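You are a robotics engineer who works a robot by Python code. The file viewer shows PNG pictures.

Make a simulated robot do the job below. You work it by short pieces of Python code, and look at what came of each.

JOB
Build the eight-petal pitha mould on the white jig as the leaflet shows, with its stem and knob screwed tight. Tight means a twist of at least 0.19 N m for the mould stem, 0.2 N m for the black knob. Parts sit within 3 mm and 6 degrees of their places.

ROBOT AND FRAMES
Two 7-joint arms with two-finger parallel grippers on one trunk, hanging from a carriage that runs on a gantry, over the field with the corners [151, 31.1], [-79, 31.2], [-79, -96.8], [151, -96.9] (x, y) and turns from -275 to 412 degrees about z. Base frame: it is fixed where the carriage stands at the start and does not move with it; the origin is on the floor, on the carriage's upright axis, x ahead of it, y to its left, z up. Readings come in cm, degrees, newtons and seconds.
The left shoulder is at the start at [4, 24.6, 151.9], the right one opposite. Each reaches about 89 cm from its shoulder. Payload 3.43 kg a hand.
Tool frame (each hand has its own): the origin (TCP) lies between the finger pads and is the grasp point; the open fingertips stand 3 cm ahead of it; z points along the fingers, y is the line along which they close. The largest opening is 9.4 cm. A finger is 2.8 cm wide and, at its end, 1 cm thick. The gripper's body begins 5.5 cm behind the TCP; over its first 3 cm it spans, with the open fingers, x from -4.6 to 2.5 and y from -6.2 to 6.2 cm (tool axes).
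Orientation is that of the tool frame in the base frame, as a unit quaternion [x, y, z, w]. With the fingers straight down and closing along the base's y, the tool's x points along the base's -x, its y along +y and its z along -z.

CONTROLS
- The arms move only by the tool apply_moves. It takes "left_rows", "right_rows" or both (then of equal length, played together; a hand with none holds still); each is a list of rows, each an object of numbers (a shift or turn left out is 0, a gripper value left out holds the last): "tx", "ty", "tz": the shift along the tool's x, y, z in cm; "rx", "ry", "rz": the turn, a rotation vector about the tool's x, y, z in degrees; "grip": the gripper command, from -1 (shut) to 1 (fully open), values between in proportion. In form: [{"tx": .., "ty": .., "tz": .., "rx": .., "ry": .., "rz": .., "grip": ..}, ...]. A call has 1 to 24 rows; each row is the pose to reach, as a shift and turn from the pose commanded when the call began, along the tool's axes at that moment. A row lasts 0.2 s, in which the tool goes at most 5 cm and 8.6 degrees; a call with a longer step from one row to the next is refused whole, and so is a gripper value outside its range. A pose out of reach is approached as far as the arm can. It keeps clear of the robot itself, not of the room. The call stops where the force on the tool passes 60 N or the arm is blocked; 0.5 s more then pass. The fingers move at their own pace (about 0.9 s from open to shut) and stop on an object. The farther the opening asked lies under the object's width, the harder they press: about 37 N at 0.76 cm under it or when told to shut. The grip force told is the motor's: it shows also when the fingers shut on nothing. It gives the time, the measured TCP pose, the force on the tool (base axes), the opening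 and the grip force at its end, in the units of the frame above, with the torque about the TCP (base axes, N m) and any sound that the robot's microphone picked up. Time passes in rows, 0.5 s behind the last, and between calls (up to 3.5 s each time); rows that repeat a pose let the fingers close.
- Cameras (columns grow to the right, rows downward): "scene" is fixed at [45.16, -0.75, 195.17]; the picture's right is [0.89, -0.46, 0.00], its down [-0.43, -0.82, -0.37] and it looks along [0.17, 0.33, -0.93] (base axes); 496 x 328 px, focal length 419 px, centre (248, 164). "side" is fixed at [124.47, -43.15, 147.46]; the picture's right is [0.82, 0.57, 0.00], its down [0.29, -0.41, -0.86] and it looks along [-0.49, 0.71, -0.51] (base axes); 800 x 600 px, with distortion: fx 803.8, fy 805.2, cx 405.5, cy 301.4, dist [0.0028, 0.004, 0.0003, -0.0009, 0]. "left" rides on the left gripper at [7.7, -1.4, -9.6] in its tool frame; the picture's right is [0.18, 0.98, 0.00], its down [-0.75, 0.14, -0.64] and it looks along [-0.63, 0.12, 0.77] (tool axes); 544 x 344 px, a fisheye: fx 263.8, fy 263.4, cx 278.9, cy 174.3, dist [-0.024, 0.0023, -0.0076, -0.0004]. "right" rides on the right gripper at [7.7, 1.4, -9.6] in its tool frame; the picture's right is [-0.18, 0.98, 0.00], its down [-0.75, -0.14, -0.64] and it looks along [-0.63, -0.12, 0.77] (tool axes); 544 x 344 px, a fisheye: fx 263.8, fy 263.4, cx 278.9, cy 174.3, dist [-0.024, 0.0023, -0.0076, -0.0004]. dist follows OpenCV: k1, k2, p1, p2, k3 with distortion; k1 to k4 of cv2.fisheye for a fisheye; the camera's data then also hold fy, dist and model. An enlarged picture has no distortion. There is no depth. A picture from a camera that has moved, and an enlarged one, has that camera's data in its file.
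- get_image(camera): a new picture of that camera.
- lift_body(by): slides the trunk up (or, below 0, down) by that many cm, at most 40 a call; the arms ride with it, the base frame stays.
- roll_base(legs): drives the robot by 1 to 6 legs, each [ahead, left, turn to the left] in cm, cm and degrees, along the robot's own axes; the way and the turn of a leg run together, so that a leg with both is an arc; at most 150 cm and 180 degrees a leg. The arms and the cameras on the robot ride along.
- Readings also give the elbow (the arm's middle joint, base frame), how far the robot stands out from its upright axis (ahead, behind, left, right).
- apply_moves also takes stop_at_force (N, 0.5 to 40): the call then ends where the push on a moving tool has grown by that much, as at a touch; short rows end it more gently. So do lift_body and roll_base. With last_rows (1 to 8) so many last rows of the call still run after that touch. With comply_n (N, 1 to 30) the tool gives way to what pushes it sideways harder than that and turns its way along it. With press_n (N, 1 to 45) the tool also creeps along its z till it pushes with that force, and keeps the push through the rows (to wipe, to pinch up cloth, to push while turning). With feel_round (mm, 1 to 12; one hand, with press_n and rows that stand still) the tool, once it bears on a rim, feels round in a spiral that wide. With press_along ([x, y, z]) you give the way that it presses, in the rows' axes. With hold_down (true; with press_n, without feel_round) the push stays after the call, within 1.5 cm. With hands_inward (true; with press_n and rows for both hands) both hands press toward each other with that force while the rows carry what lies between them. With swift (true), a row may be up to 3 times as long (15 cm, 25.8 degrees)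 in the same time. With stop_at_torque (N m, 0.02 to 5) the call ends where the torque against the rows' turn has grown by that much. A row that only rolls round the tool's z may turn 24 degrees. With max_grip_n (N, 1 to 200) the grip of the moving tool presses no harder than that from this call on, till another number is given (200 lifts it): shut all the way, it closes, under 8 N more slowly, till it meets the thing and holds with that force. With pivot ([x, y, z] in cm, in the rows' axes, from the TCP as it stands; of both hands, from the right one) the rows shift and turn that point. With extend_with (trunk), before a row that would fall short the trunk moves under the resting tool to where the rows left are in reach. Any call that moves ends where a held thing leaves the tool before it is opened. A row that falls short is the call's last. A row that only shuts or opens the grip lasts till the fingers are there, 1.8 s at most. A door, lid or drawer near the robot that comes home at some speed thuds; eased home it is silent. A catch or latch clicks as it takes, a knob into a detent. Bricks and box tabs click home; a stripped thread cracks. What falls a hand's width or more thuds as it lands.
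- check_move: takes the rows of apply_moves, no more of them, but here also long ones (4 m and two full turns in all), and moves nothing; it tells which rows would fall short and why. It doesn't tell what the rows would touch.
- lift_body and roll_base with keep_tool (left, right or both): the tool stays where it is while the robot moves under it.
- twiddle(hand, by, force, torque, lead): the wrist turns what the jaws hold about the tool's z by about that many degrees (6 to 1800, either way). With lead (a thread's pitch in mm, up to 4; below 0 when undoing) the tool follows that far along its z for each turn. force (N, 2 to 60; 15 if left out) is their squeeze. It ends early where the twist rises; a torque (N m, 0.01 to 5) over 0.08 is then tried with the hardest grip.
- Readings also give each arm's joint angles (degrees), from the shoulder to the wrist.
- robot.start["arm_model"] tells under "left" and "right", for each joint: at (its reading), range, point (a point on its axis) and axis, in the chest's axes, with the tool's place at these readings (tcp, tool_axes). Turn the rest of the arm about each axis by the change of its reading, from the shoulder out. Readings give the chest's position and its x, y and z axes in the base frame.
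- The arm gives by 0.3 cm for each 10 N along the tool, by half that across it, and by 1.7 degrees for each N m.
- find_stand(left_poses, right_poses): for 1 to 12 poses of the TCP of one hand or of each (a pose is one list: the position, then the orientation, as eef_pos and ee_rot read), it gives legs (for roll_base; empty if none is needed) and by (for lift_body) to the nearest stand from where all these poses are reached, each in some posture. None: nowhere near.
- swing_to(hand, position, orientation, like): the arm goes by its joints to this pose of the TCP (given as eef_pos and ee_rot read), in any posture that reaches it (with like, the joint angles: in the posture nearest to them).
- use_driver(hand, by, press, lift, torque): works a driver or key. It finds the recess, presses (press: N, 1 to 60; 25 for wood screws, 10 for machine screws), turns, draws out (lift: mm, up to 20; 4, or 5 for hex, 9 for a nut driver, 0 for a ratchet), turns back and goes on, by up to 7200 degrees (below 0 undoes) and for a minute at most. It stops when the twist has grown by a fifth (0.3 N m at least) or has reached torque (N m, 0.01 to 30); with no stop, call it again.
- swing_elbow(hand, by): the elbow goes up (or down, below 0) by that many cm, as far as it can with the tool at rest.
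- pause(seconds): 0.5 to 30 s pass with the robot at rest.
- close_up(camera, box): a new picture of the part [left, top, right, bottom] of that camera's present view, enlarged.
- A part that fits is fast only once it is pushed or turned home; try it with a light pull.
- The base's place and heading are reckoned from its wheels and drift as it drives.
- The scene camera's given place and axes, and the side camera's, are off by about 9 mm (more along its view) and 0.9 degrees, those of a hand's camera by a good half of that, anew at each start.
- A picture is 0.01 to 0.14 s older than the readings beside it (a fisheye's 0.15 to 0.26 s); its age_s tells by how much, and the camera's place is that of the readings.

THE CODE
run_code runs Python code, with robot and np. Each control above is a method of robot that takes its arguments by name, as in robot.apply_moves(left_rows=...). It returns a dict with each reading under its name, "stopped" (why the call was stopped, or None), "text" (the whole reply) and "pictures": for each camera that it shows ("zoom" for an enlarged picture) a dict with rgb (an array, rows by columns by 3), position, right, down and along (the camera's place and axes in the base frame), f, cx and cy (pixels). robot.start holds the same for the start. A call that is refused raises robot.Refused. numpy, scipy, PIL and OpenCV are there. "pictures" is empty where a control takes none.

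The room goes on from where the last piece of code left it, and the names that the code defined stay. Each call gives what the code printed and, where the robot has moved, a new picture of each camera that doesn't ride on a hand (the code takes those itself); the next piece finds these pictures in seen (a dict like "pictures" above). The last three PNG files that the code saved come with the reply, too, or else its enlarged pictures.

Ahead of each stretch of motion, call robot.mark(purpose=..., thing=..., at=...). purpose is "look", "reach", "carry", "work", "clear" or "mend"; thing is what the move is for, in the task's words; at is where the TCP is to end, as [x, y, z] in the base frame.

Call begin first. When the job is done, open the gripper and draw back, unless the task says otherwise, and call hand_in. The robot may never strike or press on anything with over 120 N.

Request:
begin()

```text
The code runs in /workdir/runs/start0.
clock: 0.0
left_eef_pos: [37.92, 39.83, 102.33]
left_ee_rot: [0.0, 1.0, 0.0, 0.0]
left_contact_force: [0.5, -0.8, 0.8]
left_wrist_torque: [0.02, 0.03, 0.01]
left_finger_gap: 9.38
left_gripper_force: 0.1
left_joint angles: [-3.1, -1.7, 24.6, 104.0, -1.6, -100.5, -23.1]
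left_elbow: [5.12, 24.76, 117.87]
right_eef_pos: [53.31, 0.94, 104.71]
right_ee_rot: [0.0, 1.0, 0.0, 0.0]
right_contact_force: [0.0, 0.1, 0.0]
right_wrist_torque: [0.0, 0.0, 0.02]
right_finger_gap: 9.37
right_gripper_force: 0.1
right_joint angles: [26.6, -13.0, -24.6, 65.3, 2.0, -94.7, 25.7]
right_elbow: [21.42, -15.93, 123.91]
trunk travel left (down, up): [-67.2, 10.9]
robot x, y, heading: [-0.12, -0.02, 0.0]
stands out: [58.6, 9.4, 46.0, 31.5]
chest position: [0.05, 0.03, 151.94]
chest axes: [[1.0, 0.0, 0.0], [0.0, 1.0, 0.0], [0.0, 0.0, 1.0]]
at 0 s; pictures: scene, side
```

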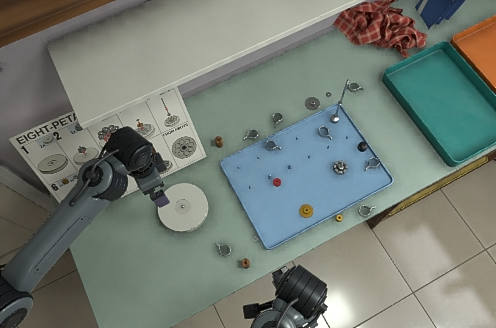

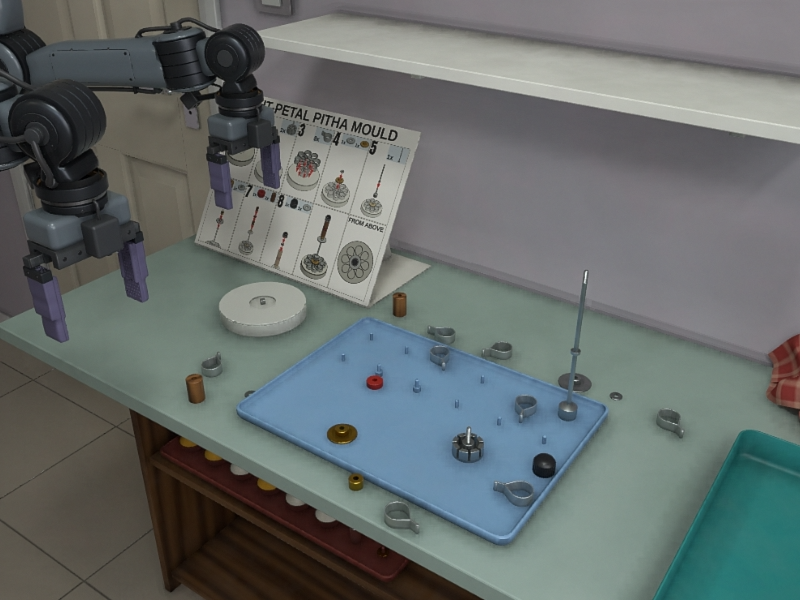

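```python
from PIL import Image
import json
print(robot.start.keys())
for k,v in robot.start['pictures'].items():
    print(k, {a:(b if a!='rgb' else b.shape) for a,b in v.items()})
r=robot.close_up(camera='side', box=[190,90,430,310])
z=r['pictures']['zoom']; print({a:(b if a!='rgb' else b.shape) for a,b in z.items()})
Image.fromarray(z['rgb']).save('a.png')
r=robot.close_up(camera='scene', box=[0,80,215,215])
Image.fromarray(r['pictures']['zoom']['rgb']).save('b.png')
print(r['text'])
```

```text
dict_keys(['stopped', 'text', 'clock', 'left_eef_pos', 'left_ee_rot', 'left_contact_force', 'left_wrist_torque', 'left_finger_gap', 'left_gripper_force', 'left_joint angles', 'left_elbow', 'right_eef_pos', 'right_ee_rot', 'right_contact_force', 'right_wrist_torque', 'right_finger_gap', 'right_gripper_force', 'right_joint angles', 'right_elbow', 'trunk travel left (down, up)', 'robot x, y, heading', 'stands out', 'chest position', 'chest axes', 'pictures', 'arm_model'])
scene {'position': array([ 45.16,  -0.75, 195.17]), 'right': array([ 0.8887, -0.4584,  0.    ]), 'down': array([-0.4255, -0.825 , -0.3718]), 'along': array([ 0.1704,  0.3305, -0.9283]), 'f': 419.1, 'cx': 248.0, 'cy': 164.0, 'age_s': 0.105, 'rgb': (328, 496, 3)}
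right {'position': array([ 45.83,   2.43, 114.35]), 'right': array([0.183 , 0.9831, 0.0011]), 'down': array([ 0.7535, -0.141 ,  0.6422]), 'along': array([ 0.6315, -0.1167, -0.7665]), 'f': 263.8, 'cx': 278.9, 'cy': 174.3, 'fy': 263.4, 'dist': array([-0.024 ,  0.0023, -0.0076, -0.0004]), 'model': 'fisheye', 'age_s': 0.236, 'rgb': (344, 544, 3)}
left {'position': array([ 30.27,  38.32, 112.06]), 'right': array([-0.1831,  0.9831, -0.0029]), 'down': array([0.7537, 0.1424, 0.6417]), 'along': array([ 0.6312,  0.1153, -0.7669]), 'f': 263.8, 'cx': 278.9, 'cy': 174.3, 'fy': 263.4, 'dist': array([-0.024 ,  0.0023, -0.0076, -0.0004]), 'model': 'fisheye', 'age_s': 0.23, 'rgb': (344, 544, 3)}
side {'position': array([124.47, -43.15, 147.46]), 'right': array([0.8206, 0.5715, 0.    ]), 'down': array([ 0.2886, -0.4144, -0.8631]), 'along': array([-0.4933,  0.7083, -0.505 ]), 'f': 803.8, 'cx': 405.5, 'cy': 301.4, 'fy': 805.2, 'dist': array([ 0.0028,  0.004 ,  0.0003, -0.0009,  0.    ]), 'model': 'radial', 'age_s': 0.102, 'rgb': (600, 800, 3)}
{'position': array([124.47, -43.15, 147.46]), 'right': array([0.8206, 0.5715, 0.    ]), 'down': array([ 0.2886, -0.4144, -0.8631]), 'along': array([-0.4933,  0.7083, -0.505 ]), 'f': 2201.8, 'cx': 661.3, 'cy': 578.0, 'age_s': 0.102, 'rgb': (602, 800, 3)}
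2.31 times; it has an f, cx and cy of its own
at 0 s; pictures: a.png, b.png
```

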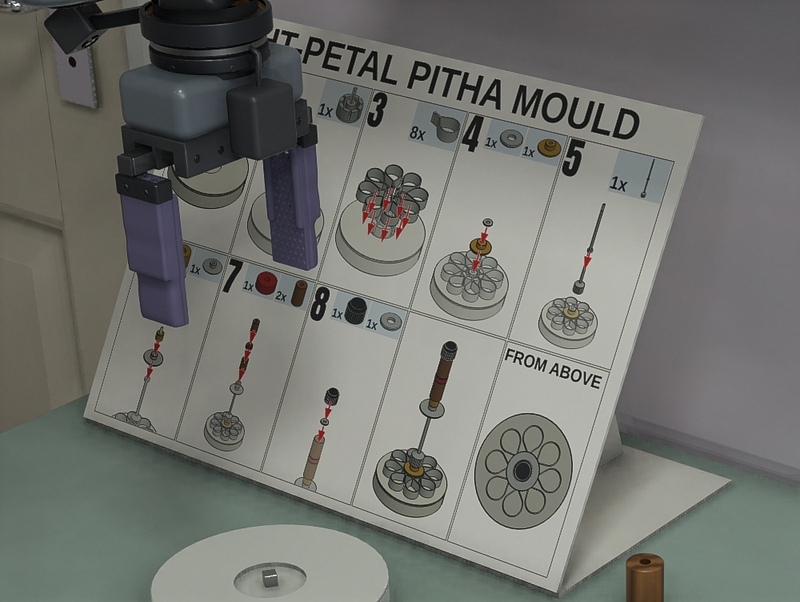

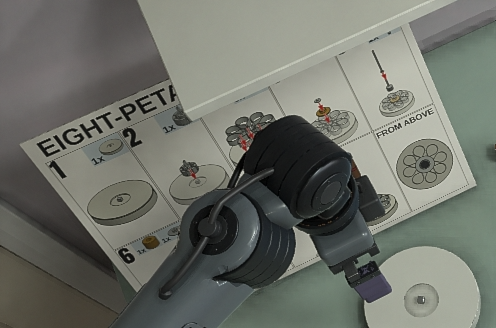

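```python
def cu(cam, box, name=None):
    r=robot.close_up(camera=cam, box=[int(b) for b in box]); z=r['pictures']['zoom']
    if name: Image.fromarray(z['rgb']).save(name)
    return z
def gi(cam,name=None):
    r=robot.get_image(camera=cam); z=r['pictures'][cam]
    if name: Image.fromarray(z['rgb']).save(name)
    return z
cu('side',[280,115,415,215],'a.png')
cu('side',[190,175,325,280],'b.png')
cu('side',[280,205,400,305],'c.png')
```

```text
at 0 s; pictures: a.png, b.png, c.png
```

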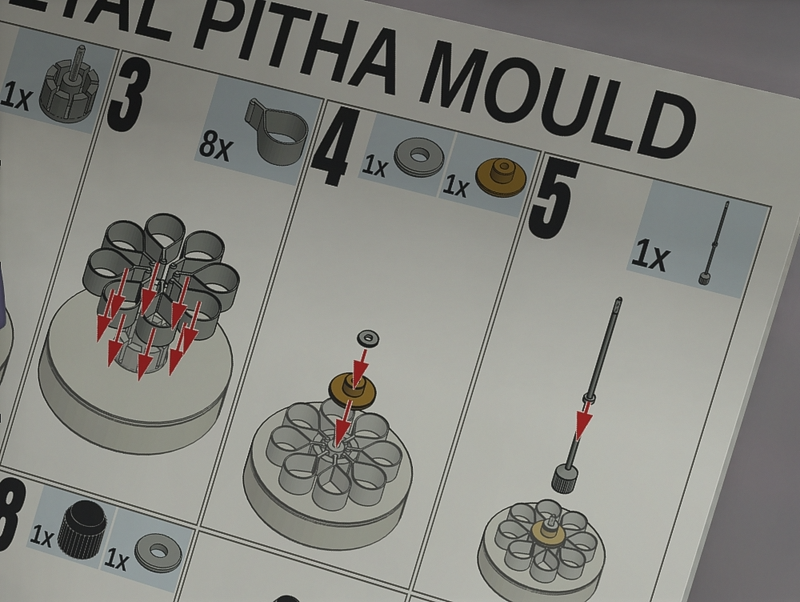

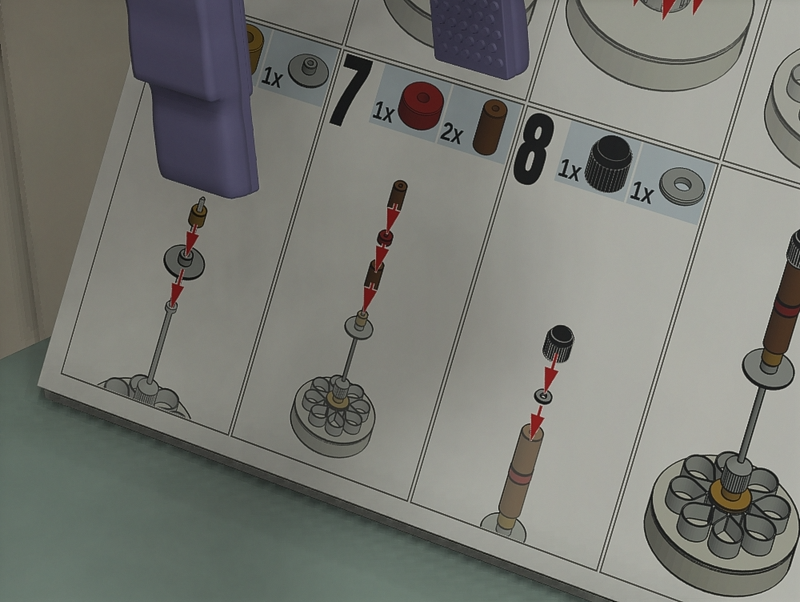

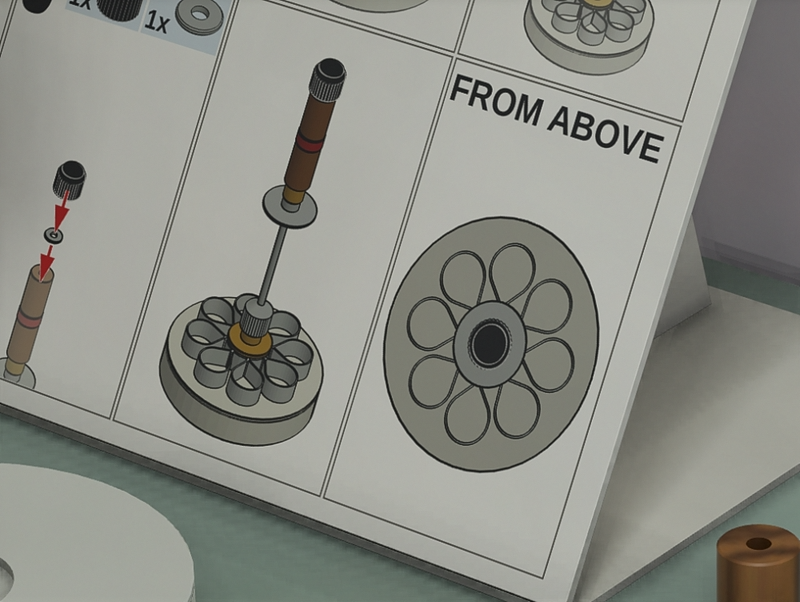

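```python
l=gi('left','a.png'); r=gi('right','b.png')
cu('scene',[5,105,110,195],'c.png')
```

```text
at 0 s; pictures: a.png, b.png, c.png
```

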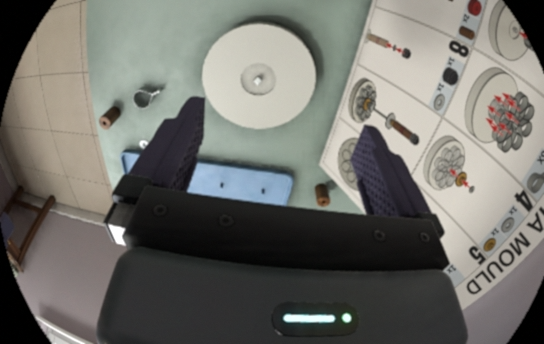

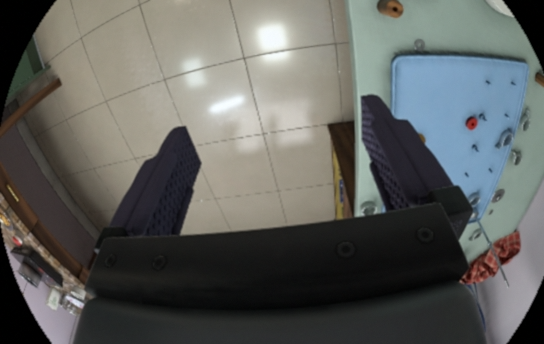

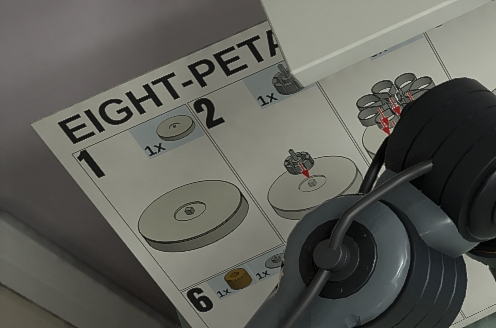

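```python
cu('side',[170,270,370,420],'a.png')
cu('side',[330,280,530,430],'b.png')
cu('side',[490,255,710,440],'c.png')
```

```text
at 0 s; pictures: a.png, b.png, c.png
```

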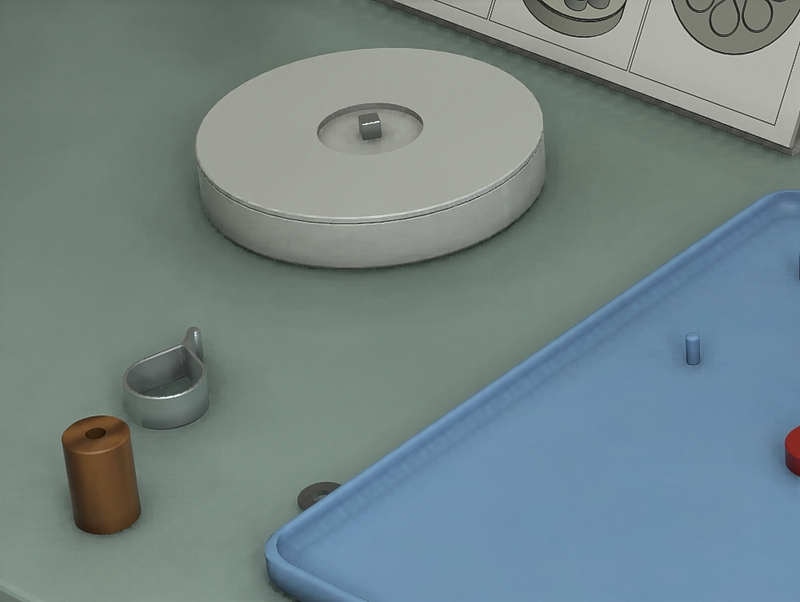

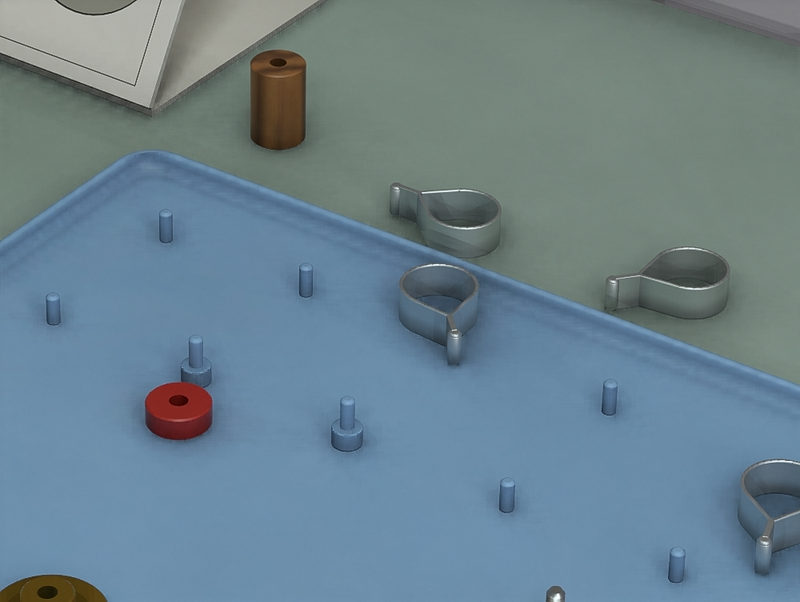

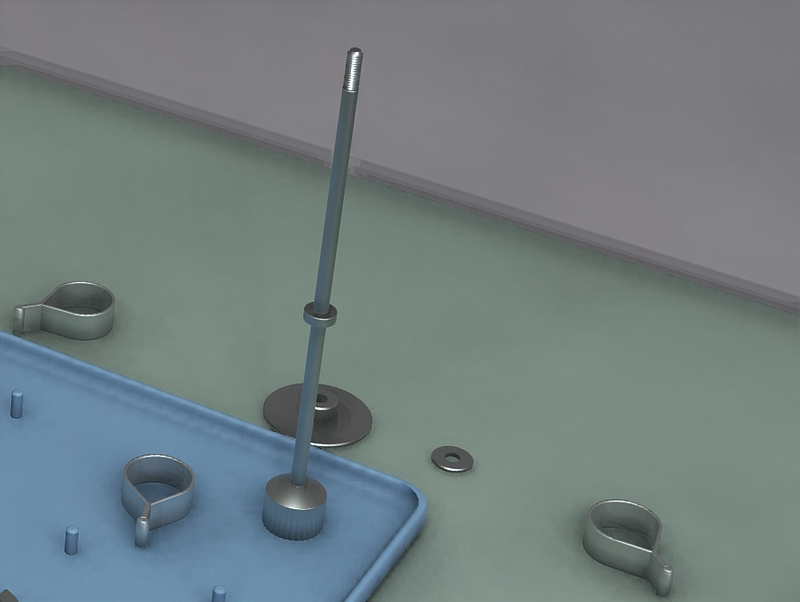

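```python
cu('side',[310,390,580,550],'a.png')
cu('scene',[145,150,295,280],'b.png')
cu('scene',[265,70,405,230],'c.png')
```

```text
at 0 s; pictures: a.png, b.png, c.png
```

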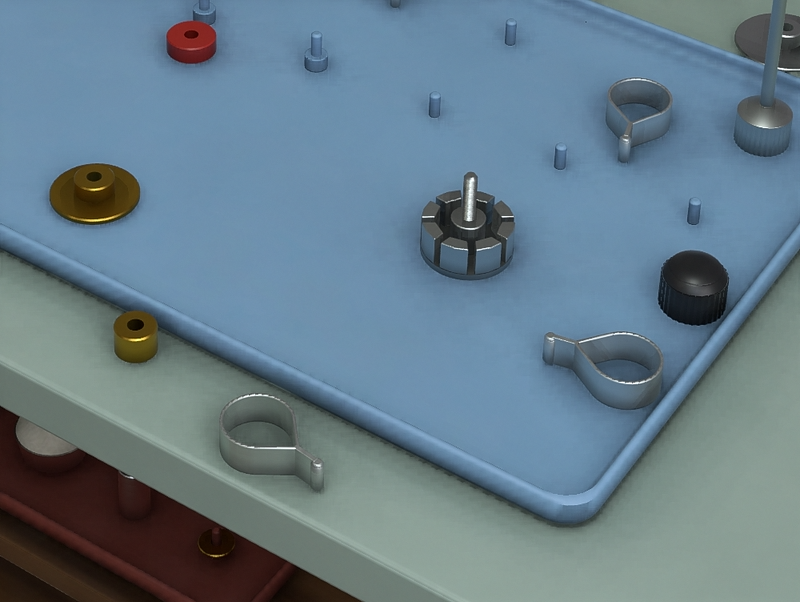

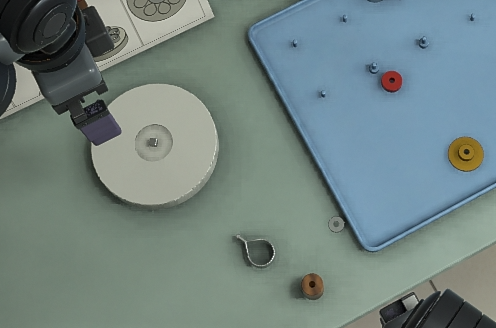

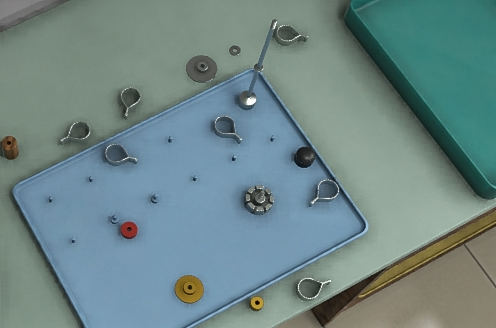

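```python
import cv2, os
from scipy.spatial.transform import Rotation as Rot
from scipy.optimize import least_squares
from PIL import ImageDraw
def camR(c): 
    M=np.array([c['right'],c['down'],c['along']],float)
    U,S,Vt=np.linalg.svd(M); return U@Vt
def proj(c,P):
    P=np.atleast_2d(np.array(P,float)); q=(P-c['position'])@camR(c).T
    x=q[:,0]/q[:,2]; y=q[:,1]/q[:,2]
    m=c.get('model'); fy=c.get('fy',c['f'])
    if m=='fisheye':
        r=np.hypot(q[:,0],q[:,1]); th=np.arctan2(r,q[:,2]); k=c['dist']
        td=th*(1+k[0]*th**2+k[1]*th**4+k[2]*th**6+k[3]*th**8)
        x=td*q[:,0]/np.maximum(r,1e-9); y=td*q[:,1]/np.maximum(r,1e-9)
    elif m=='radial':
        k=c['dist']; r2=x*x+y*y; s=1+k[0]*r2+k[1]*r2**2+k[4]*r2**3
        x,y=x*s+2*k[2]*x*y+k[3]*(r2+2*x*x), y*s+k[2]*(r2+2*y*y)+2*k[3]*x*y
    return np.stack([c['cx']+c['f']*x,c['cy']+fy*y],1)
def ray(c,uv):
    u,v=uv; fy=c.get('fy',c['f']); x=(u-c['cx'])/c['f']; y=(v-c['cy'])/fy; m=c.get('model')
    if m=='fisheye':
        td=np.hypot(x,y); th=td; k=c['dist']
        for i in range(30): th=td/(1+k[0]*th**2+k[1]*th**4+k[2]*th**6+k[3]*th**8)
        d=np.array([np.sin(th)*x/max(td,1e-9),np.sin(th)*y/max(td,1e-9),np.cos(th)])
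    elif m=='radial':
        p=cv2.undistortPoints(np.array([[[u,v]]],float),np.array([[c['f'],0,c['cx']],[0,fy,c['cy']],[0,0,1]]),np.array(c['dist'],float))[0,0]
        d=np.array([p[0],p[1],1])
    else: d=np.array([x,y,1.])
    d=camR(c).T@d; return d/np.linalg.norm(d)
def onz(c,uv,z):
    d=ray(c,uv); return c['position']+d*(z-c['position'][2])/d[2]
def tri(obs):
    A=np.zeros((3,3)); b=np.zeros(3)
    for c,uv in obs:
        d=ray(c,uv); M=np.eye(3)-np.outer(d,d); A+=M; b+=M@c['position']
    P=np.linalg.solve(A,b)
    return P,[round(float(np.linalg.norm(np.cross(P-c['position'],ray(c,uv)))),3) for c,uv in obs]
np.set_printoptions(precision=3,suppress=True,linewidth=150)
S0=robot.start['pictures']
pts={'jig':((183,207),(263,301)),'hub':((339,168),(468,440)),'red':((277,182),(374,379)),'cap':((306,211),(342,429)),'bush':((339,217),(356,477)),'woodA':((244,263),(194,377)),'woodB':((219,139),(399,295)),'knob':((362,146),(544,459)),'guard':((313,102),(575,377)),'washB':((328,94),(616,396)),'stemtop':((347,80),(586,271))}
for k,(a,b) in pts.items(): print(k,*tri([(S0['scene'],a),(S0['side'],b)]))
print(robot.start['arm_model'])
Z={}
Z['hub_side']=cu('side',[435,415,505,470],'a.png')
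Z['jig_side']=cu('side',[215,270,315,345],'b.png')
Z['jig_left']=cu('left',[195,15,325,135],'c.png')
for k in Z: print(k,Z[k]['f'],Z[k]['rgb'].shape)
```

```text
jig [43.371 35.15  83.238] [0.919, 0.919]
hub [87.513 25.154 83.165] [1.133, 1.133]
red [69.847 29.622 82.475] [1.252, 1.252]
cap [72.976 18.561 82.48 ] [1.158, 1.158]
bush [80.001 12.734 82.65 ] [1.365, 1.365]
woodA [51.359 13.691 84.356] [0.951, 0.951]
woodB [60.776 48.53  84.051] [1.323, 1.323]
knob [96.852 27.743 83.159] [1.431, 1.431]
guard [92.115 47.508 81.711] [1.552, 1.552]
washB [98.142 48.264 80.582] [1.642, 1.642]
stemtop [ 94.368  40.141 102.55 ] [1.421, 1.421]
{'left': {'at': [-3.07, -1.72, 24.62, 103.98, -1.55, -100.47, -23.15], 'range': [[-66.0, 170.0], [-23.0, 147.0], [-147.0, 147.0], [2.0, 144.0], [-84.0, 84.0], [-115.0, 115.0], [-172.0, 172.0]], 'point': [[4.0, 17.32, 0.0], [4.0, 24.62, 0.0], [3.46, 24.31, -10.14], [5.02, 24.91, -34.01], [30.83, 36.77, -31.93], [37.9, 39.79, -30.51], [37.9, 39.79, -36.01]], 'axis': [[0.0, -1.0, 0.0], [0.9986, 0.0, -0.0535], [0.0535, 0.03, 0.9981], [0.4174, -0.9087, 0.0049], [-0.1672, -0.0715, 0.9833], [0.393, -0.9195, 0.0], [-0.0001, -0.0001, 1.0]], 'slides': [False, False, False, False, False, False, False], 'tcp': [37.9, 39.79, -49.51], 'tool_axes': [[-1.0, 0.0001, -0.0001], [0.0001, 1.0, 0.0001], [0.0001, 0.0001, -1.0]]}, 'right': {'at': [26.59, -13.03, -24.65, 65.28, 1.99, -94.68, 25.7], 'range': [[-66.0, 170.0], [-23.0, 147.0], [-147.0, 147.0], [2.0, 144.0], [-84.0, 84.0], [-115.0, 115.0], [-172.0, 172.0]], 'point': [[4.0, -17.32, 0.0], [4.0, -24.62, 0.0], [8.43, -22.33, -8.85], [21.19, -15.71, -27.98], [46.39, -2.49, -28.79], [53.41, 0.89, -28.15], [53.41, 0.89, -33.65]], 'axis': [[0.0, -1.0, 0.0], [-0.8942, 0.0, -0.4476], [0.4361, 0.2254, -0.8712], [0.4646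, -0.8855, 0.0035], [0.0738, 0.0348, -0.9967], [0.4337, -0.9011, 0.0006], [0.0003, -0.0006, -1.0]], 'slides': [False, False, False, False, False, False, False], 'tcp': [53.42, 0.88, -47.15], 'tool_axes': [[-1.0, 0.0, -0.0003], [0.0, 1.0, -0.0006], [0.0003, -0.0006, -1.0]]}}
hub_side 8800.9 (602, 800, 3)
jig_side 6439.7 (602, 800, 3)
jig_left 922.5 (544, 544, 3)
at 0 s; pictures: a.png, b.png, c.png
```

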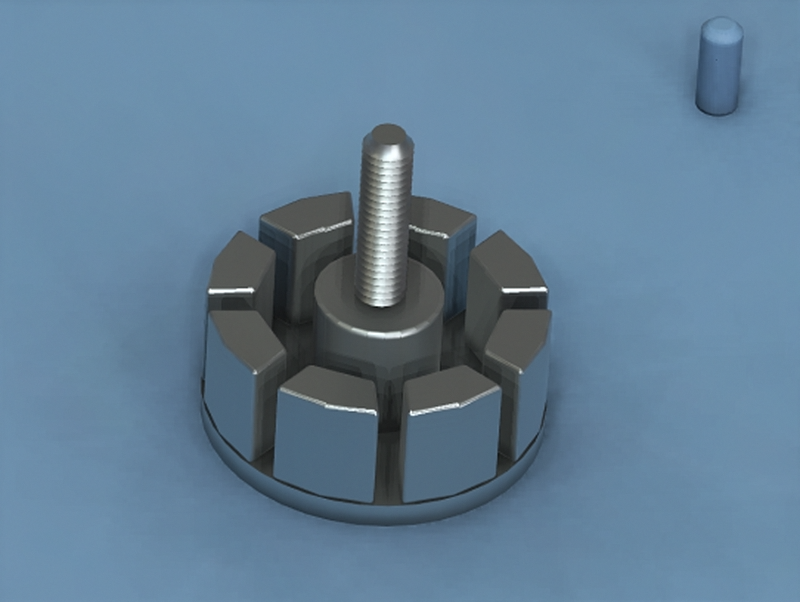

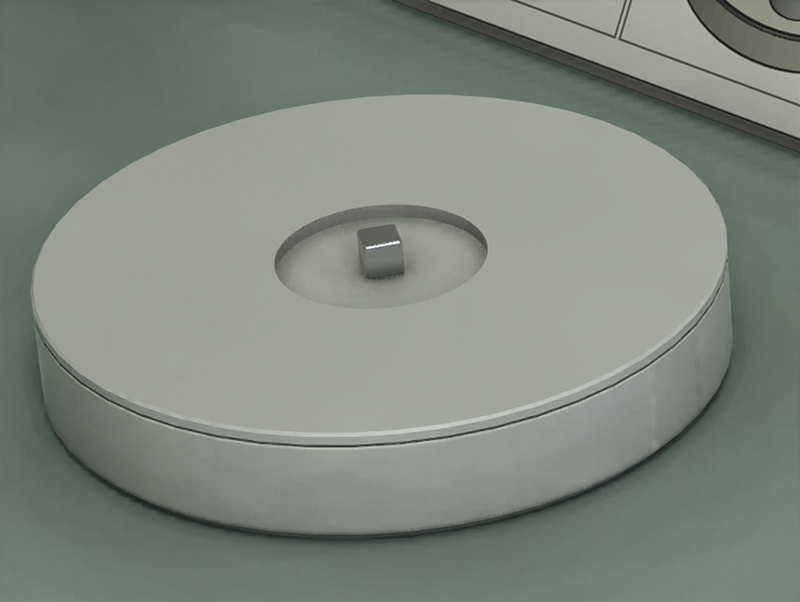

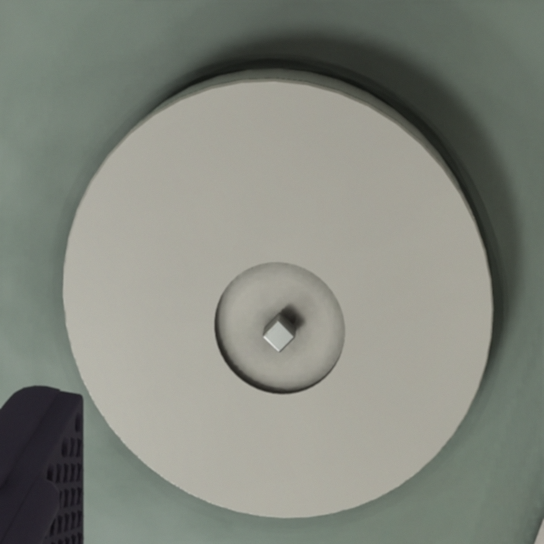

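```python
print({k:robot.start[k] for k in ['left_eef_pos','left_ee_rot','right_eef_pos','right_ee_rot','chest position','robot x, y, heading']})
Z['s1']=cu('side',[170,270,370,420]); Z['s2']=cu('side',[330,280,530,430]); Z['s3']=cu('side',[490,255,710,440]); Z['s4']=cu('side',[310,390,580,550])
Z['c1']=cu('scene',[165,190,285,275]); Z['c2']=cu('scene',[205,125,325,220]); Z['c3']=cu('scene',[280,72,400,160]); Z['c4']=cu('scene',[285,150,405,232])
def up(im,s=2): return cv2.resize(im,None,fx=s,fy=s,interpolation=cv2.INTER_CUBIC)
def save(im,n): Image.fromarray(im).save(n)
save(np.vstack([up(Z['c1']['rgb']),up(Z['c2']['rgb'])]),'a.png')
save(np.vstack([up(Z['c3']['rgb']),up(Z['c4']['rgb'])]),'b.png')
Z['l1']=cu('left',[85,60,345,220]); Z['r1']=cu('right',[360,0,544,200])
print(Z['l1']['rgb'].shape,Z['r1']['rgb'].shape)
h=max(Z['l1']['rgb'].shape[0],Z['r1']['rgb'].shape[0])
def pad(im,h,w): 
    o=np.zeros((h,w,3),np.uint8); o[:im.shape[0],:im.shape[1]]=im; return o
save(np.hstack([pad(Z['l1']['rgb'],544,544),pad(Z['r1']['rgb'],544,544)]),'c.png')
print({a:b for a,b in Z['l1'].items() if a!='rgb'})
```

```text
{'left_eef_pos': [37.92, 39.83, 102.33], 'left_ee_rot': [0.0, 1.0, 0.0, 0.0], 'right_eef_pos': [53.31, 0.94, 104.71], 'right_ee_rot': [0.0, 1.0, 0.0, 0.0], 'chest position': [0.05, 0.03, 151.94], 'robot x, y, heading': [-0.12, -0.02, 0.0]}
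(544, 544, 3) (544, 544, 3)
{'position': array([ 30.27,  38.32, 112.06]), 'right': array([-0.183,  0.983, -0.003]), 'down': array([0.754, 0.142, 0.642]), 'along': array([ 0.631,  0.115, -0.767]), 'f': 418.8, 'cx': 428.4, 'cy': 352.0, 'age_s': 0.23}
at 0 s; pictures: a.png, b.png, c.png
```

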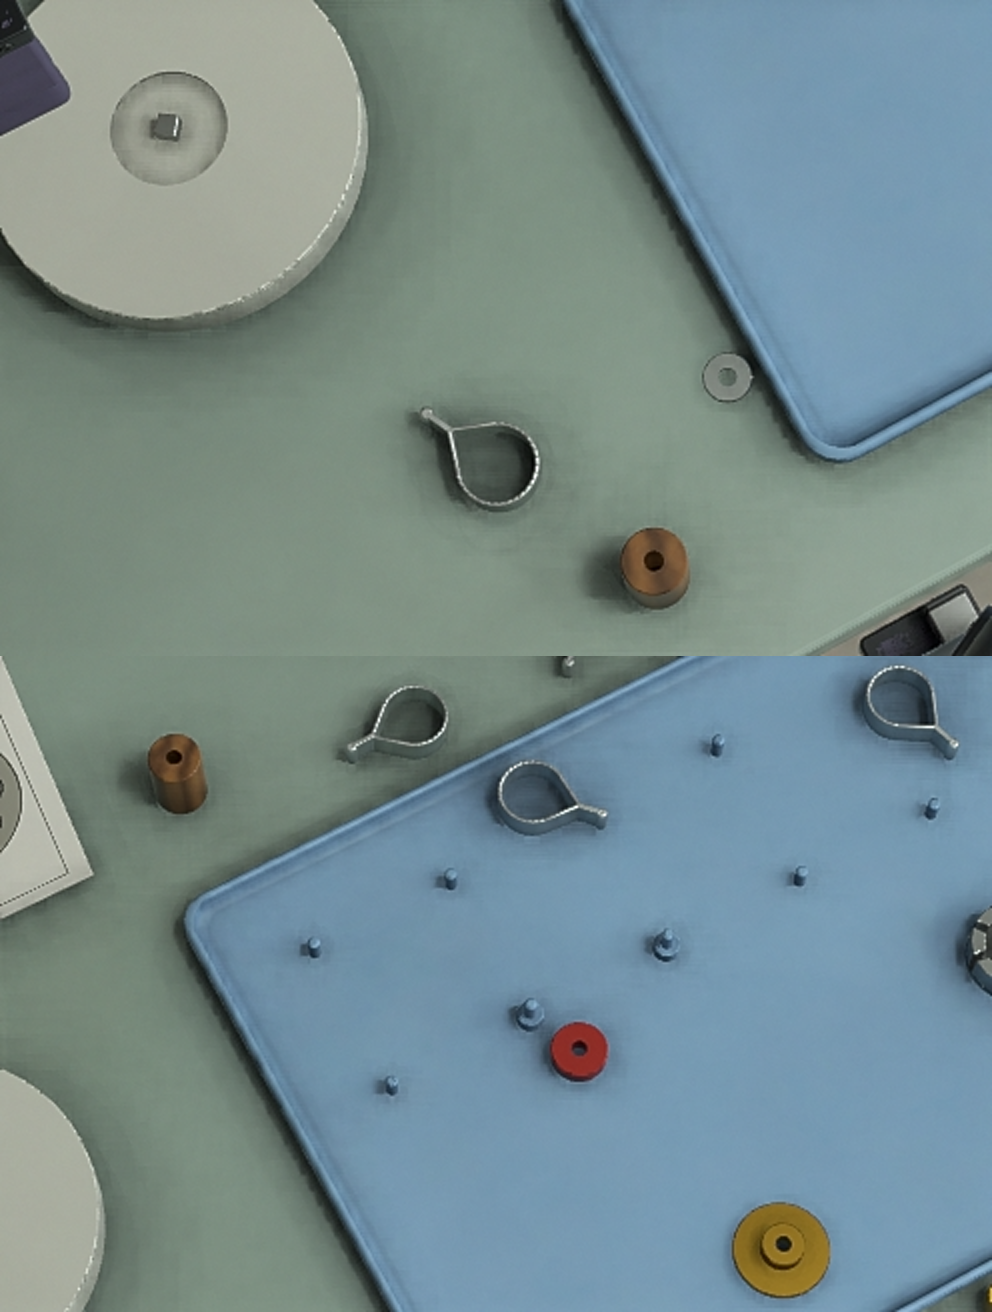

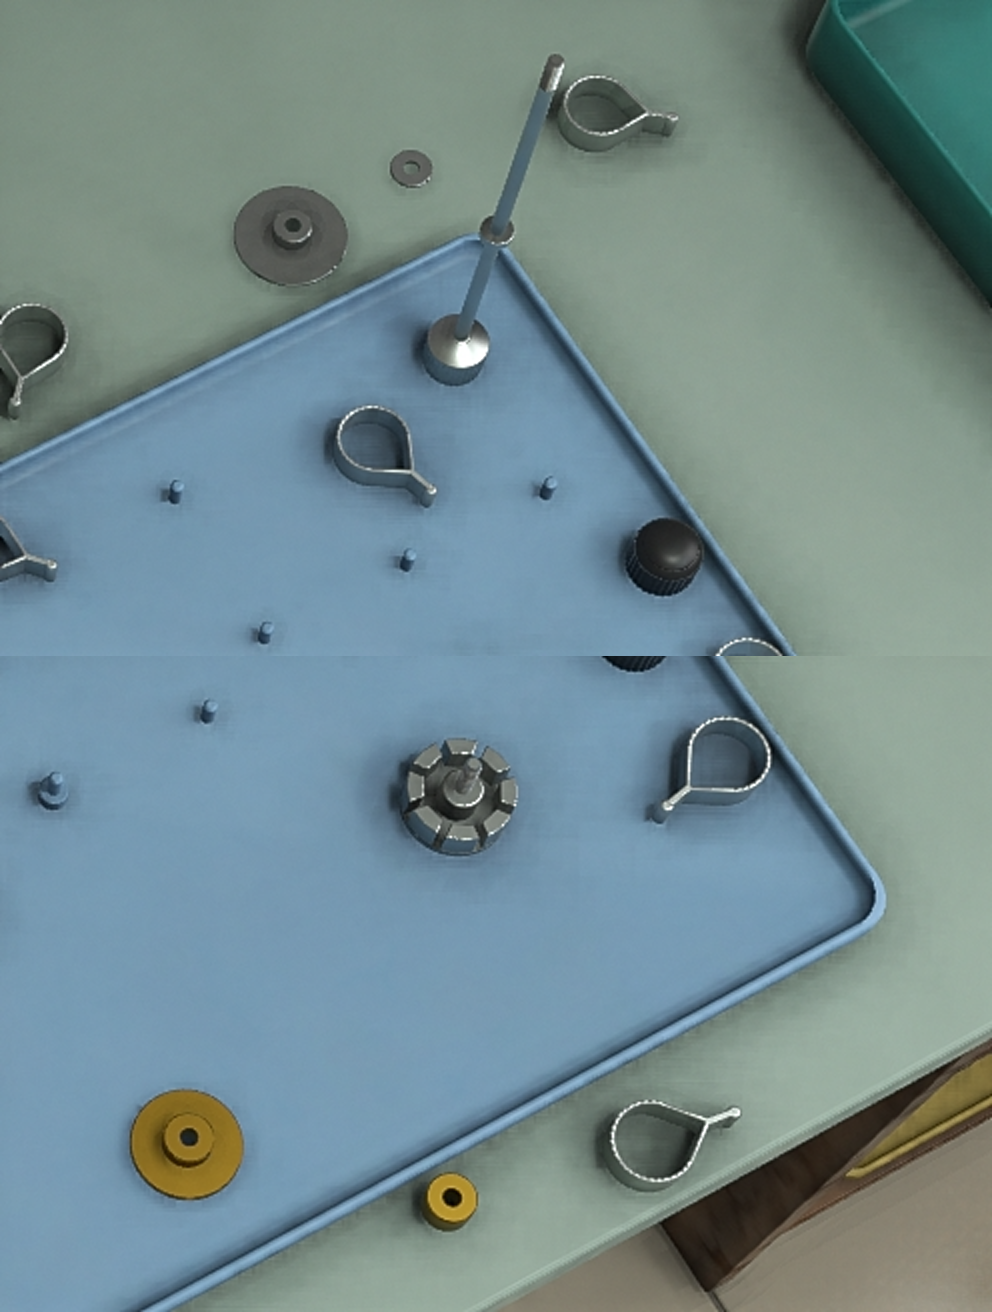

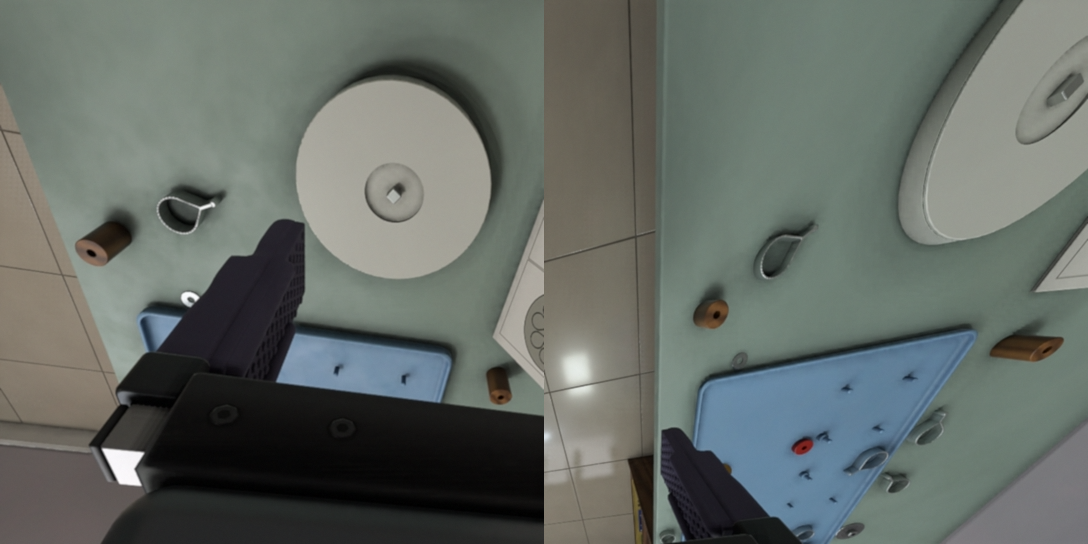

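```python
CAL={k:np.zeros(6) for k in ['scene','side','left','right']}
def fixc(c,p):
    R=camR(c); o=dict(c); o['position']=np.array(c['position'])+R.T@p[:3]
    R2=Rot.from_rotvec(np.radians(p[3:6])).as_matrix().T@R
    o['right'],o['down'],o['along']=R2; return o
OBS=[]  # (point, camname, cam, uv, sigma px)
def ob(cam,zk,d,s=1,off=(0,0),sig=1.5):
    for k,uv in d.items():
        OBS.append((k,cam,Z[zk],((uv[0]-off[0])/s,(uv[1]-off[1])/s),sig))
ob('side','s1',{'peg':(370,119),'woodA':(95,433),'washA':(321,495),'t1':(693,336),'b1':(194,330)})
ob('side','s2',{'woodB':(278,62),'t2':(166,212),'t1':(53,295),'t3':(306,266),'t4':(196,338),'t5':(347,399),'t6':(609,382),'t7':(507,480),'t8':(677,550),'red':(178,401),'cap':(47,592),'b2':(396,185),'b3':(612,279),'b4':(455,331),'b5':(764,538)})
ob('side','s3',{'stem':(355,49),'guard':(321,398),'washB':(452,457),'b6':(667,569)})
ob('side','s4',{'bush':(135,324),'stud':(471,174),'t9':(694,200),'b7':(549,335),'b8':(318,460),'cap':(94,176)})
ob('scene','c1',{'peg':(166,125),'woodA':(653,561),'washA':(727,377),'b1':(426,412)},2,sig=.8)
ob('scene','c2',{'woodB':(174,757),'t1':(392,1081),'t2':(314,943),'t3':(451,874),'t4':(531,1004),'t5':(668,935),'t6':(718,739),'t7':(801,871),'t8':(933,802),'red':(579,1048),'cap':(783,1244),'b2':(351,749),'b4':(602,815),'b5':(954,743)},2,(0,656),sig=.8)
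ob('scene','c3',{'stem':(556,60),'guard':(293,225),'washB':(411,168),'b6':(673,117),'t9':(550,482),'b3':(16,402)},2,sig=.8)
ob('scene','c4',{'stud':(472,764),'bush':(452,1197),'b7':(667,806),'b8':(735,1112),'cap':(189,1137)},2,(0,656),sig=.8)
ob('left','l1',{'woodA':(92,253),'peg':(393,195),'b1':(213,204),'washA':(190,299),'woodB':(500,398),'t1':(337,372),'t2':(404,381)},sig=1)
ob('left','jig_left',{'peg':(278,336)},sig=1)
ob('right','r1',{'woodA':(717,315),'washA':(740,359),'red':(804,446),'woodB':(1046,349),'t1':(849,388),'t2':(914,377),'t3':(881,428)},off=(544,0),sig=1)
names=sorted({o[0] for o in OBS}); cams=['scene','side','left','right']
P0={n:tri([(o[2],o[3]) for o in OBS if o[0]==n])[0] for n in names}
def res(x):
    r=[]
    C={c:x[6*i:6*i+6] for i,c in enumerate(cams)}; P={n:x[24+3*i:27+3*i] for i,n in enumerate(names)}
    for n,c,z,uv,s in OBS: r+=list((proj(fixc(z,C[c]),P[n])[0]-uv)/s)
    for c in cams:
        sg=np.array([.6,.6,1.,.6,.6,.6]) if c in('scene','side') else np.array([.3,.3,.3,.3,.3,.3])
        r+=list(C[c]/sg)
    for grp in (['t1','t2','t3','t6','t7','t8','t9'],['washA','washB'],['woodA','woodB'],['b1','b2','b3','b6','b8'],['b4','b5','b7']):
        zs=np.array([P[g][2] for g in grp]); r+=list((zs-zs.mean())/0.03)
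    return np.array(r)
s=least_squares(res,np.concatenate([np.zeros(24)]+[P0[n] for n in names]),loss='soft_l1')
for i,c in enumerate(cams): CAL[c]=s.x[6*i:6*i+6]; print(c,CAL[c])
PT={n:s.x[24+3*i:27+3*i] for i,n in enumerate(names)}
for n in names: print(n,PT[n])
print(np.sqrt(np.mean(s.fun**2)),np.abs(s.fun).max())
sc=fixc(S0['scene'],CAL['scene']); sd=fixc(S0['side'],CAL['side'])
print('shelf corner',tri([(sc,(80,131)),(sd,(240,33))]))
print('leaflet TL', tri([(sc,(9,138)),(sd,(236,88))]), 'BR',tri([(sc,(206,157)),(sd,(367,306))]))
```

```text
scene [-0.175  0.469 -0.147 -0.045 -1.272  1.085]
side [ 0.412  0.088  0.496  0.633  0.213 -0.312]
left [ 0.005  0.017 -0.591 -0.232 -0.011  0.078]
right [ 0.05   0.033  0.359 -0.193 -0.549 -0.103]
b1 [44.658 24.234 80.904]
b2 [66.119 48.674 80.906]
b3 [76.49  47.765 80.905]
b4 [74.028 40.517 81.554]
b5 [88.947 36.172 81.555]
b6 [107.281  46.221  80.902]
b7 [92.494 22.938 81.556]
b8 [88.445 12.423 80.915]
bush [78.143 14.456 80.913]
cap [71.141 20.54  81.28 ]
guard [90.784 49.622 80.531]
peg [40.954 37.694 82.504]
red [68.031 31.813 81.052]
stem [ 93.361  41.241 102.229]
stud [86.276 26.996 84.168]
t1 [60.435 34.214 81.303]
t2 [60.382 41.234 81.317]
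t3 [67.    41.22  81.323]
t4 [67.041 34.206 82.009]
t5 [73.593 34.192 82.016]
t6 [80.136 41.266 81.326]
t7 [80.168 34.242 81.317]
t8 [86.759 34.267 81.312]
t9 [93.338 34.237 81.315]
washA [54.727 20.477 79.821]
washB [96.874 49.889 79.807]
woodA [49.279 15.52  83.121]
woodB [58.87  50.941 83.133]
0.530523175791347 2.120057690024579
shelf corner (array([ 30.754,  47.978, 121.458]), [0.017, 0.017])
leaflet TL (array([ 12.265,  63.848, 106.821]), [0.256, 0.256]) BR (array([53.477, 49.061, 80.103]), [0.064, 0.064])
at 0 s; pictures: none, as the robot has not moved
```

```python
def cuf(cam,box,name=None):
    return fixc(cu(cam,box,name),CAL[cam])
Z['g1']=cu('side',[0,70,200,350],'a.png')
Z['g2']=cu('side',[130,10,330,220],'b.png')
Z['p8']=cu('side',[370,490,436,540]); Z['p7']=cu('side',[482,466,548,516])
save(np.vstack([Z['p8']['rgb'],Z['p7']['rgb']]),'c.png')
for k in ['g1','g2','p8','p7']: print(k,Z[k]['f'])
g=fixc(Z['g1'],CAL['side']); T=np.array(robot.start['right_eef_pos'])
for d in [(0,0,0),(0,-4.69,-3),(0,4.69,-3),(0,0,5.5),(0,0,13.5),(0,0,19),(-7.7,1.4,9.6)]: print(d,proj(g,T+d))
g=fixc(Z['g2'],CAL['side']); T=np.array(robot.start['left_eef_pos'])
for d in [(0,0,0),(0,-4.69,-3),(0,4.69,-3),(0,0,5.5),(0,0,13.5),(0,0,19),(-7.7,-1.4,9.6)]: print(d,proj(g,T+d))
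```

```text
g1 1731.1
g2 2307.3
p8 9701.0
p7 9685.3
(0, 0, 0) [[198.734 472.986]]
(0, -4.69, -3) [[129.38  563.584]]
(0, 4.69, -3) [[283.995 487.66 ]]
(0, 0, 5.5) [[177.808 374.44 ]]
(0, 0, 13.5) [[144.846 219.211]]
(0, 0, 19) [[120.239 103.329]]
(-7.7, 1.4, 9.6) [[ 90.916 252.678]]
(0, 0, 0) [[449.175 475.915]]
(0, -4.69, -3) [[391.217 555.477]]
(0, 4.69, -3) [[513.885 502.196]]
(0, 0, 5.5) [[439.659 376.871]]
(0, 0, 13.5) [[425.028 224.588]]
(0, 0, 19) [[414.382 113.776]]
(-7.7, -1.4, 9.6) [[308.35  281.141]]
at 0 s; pictures: a.png, b.png, c.png
```

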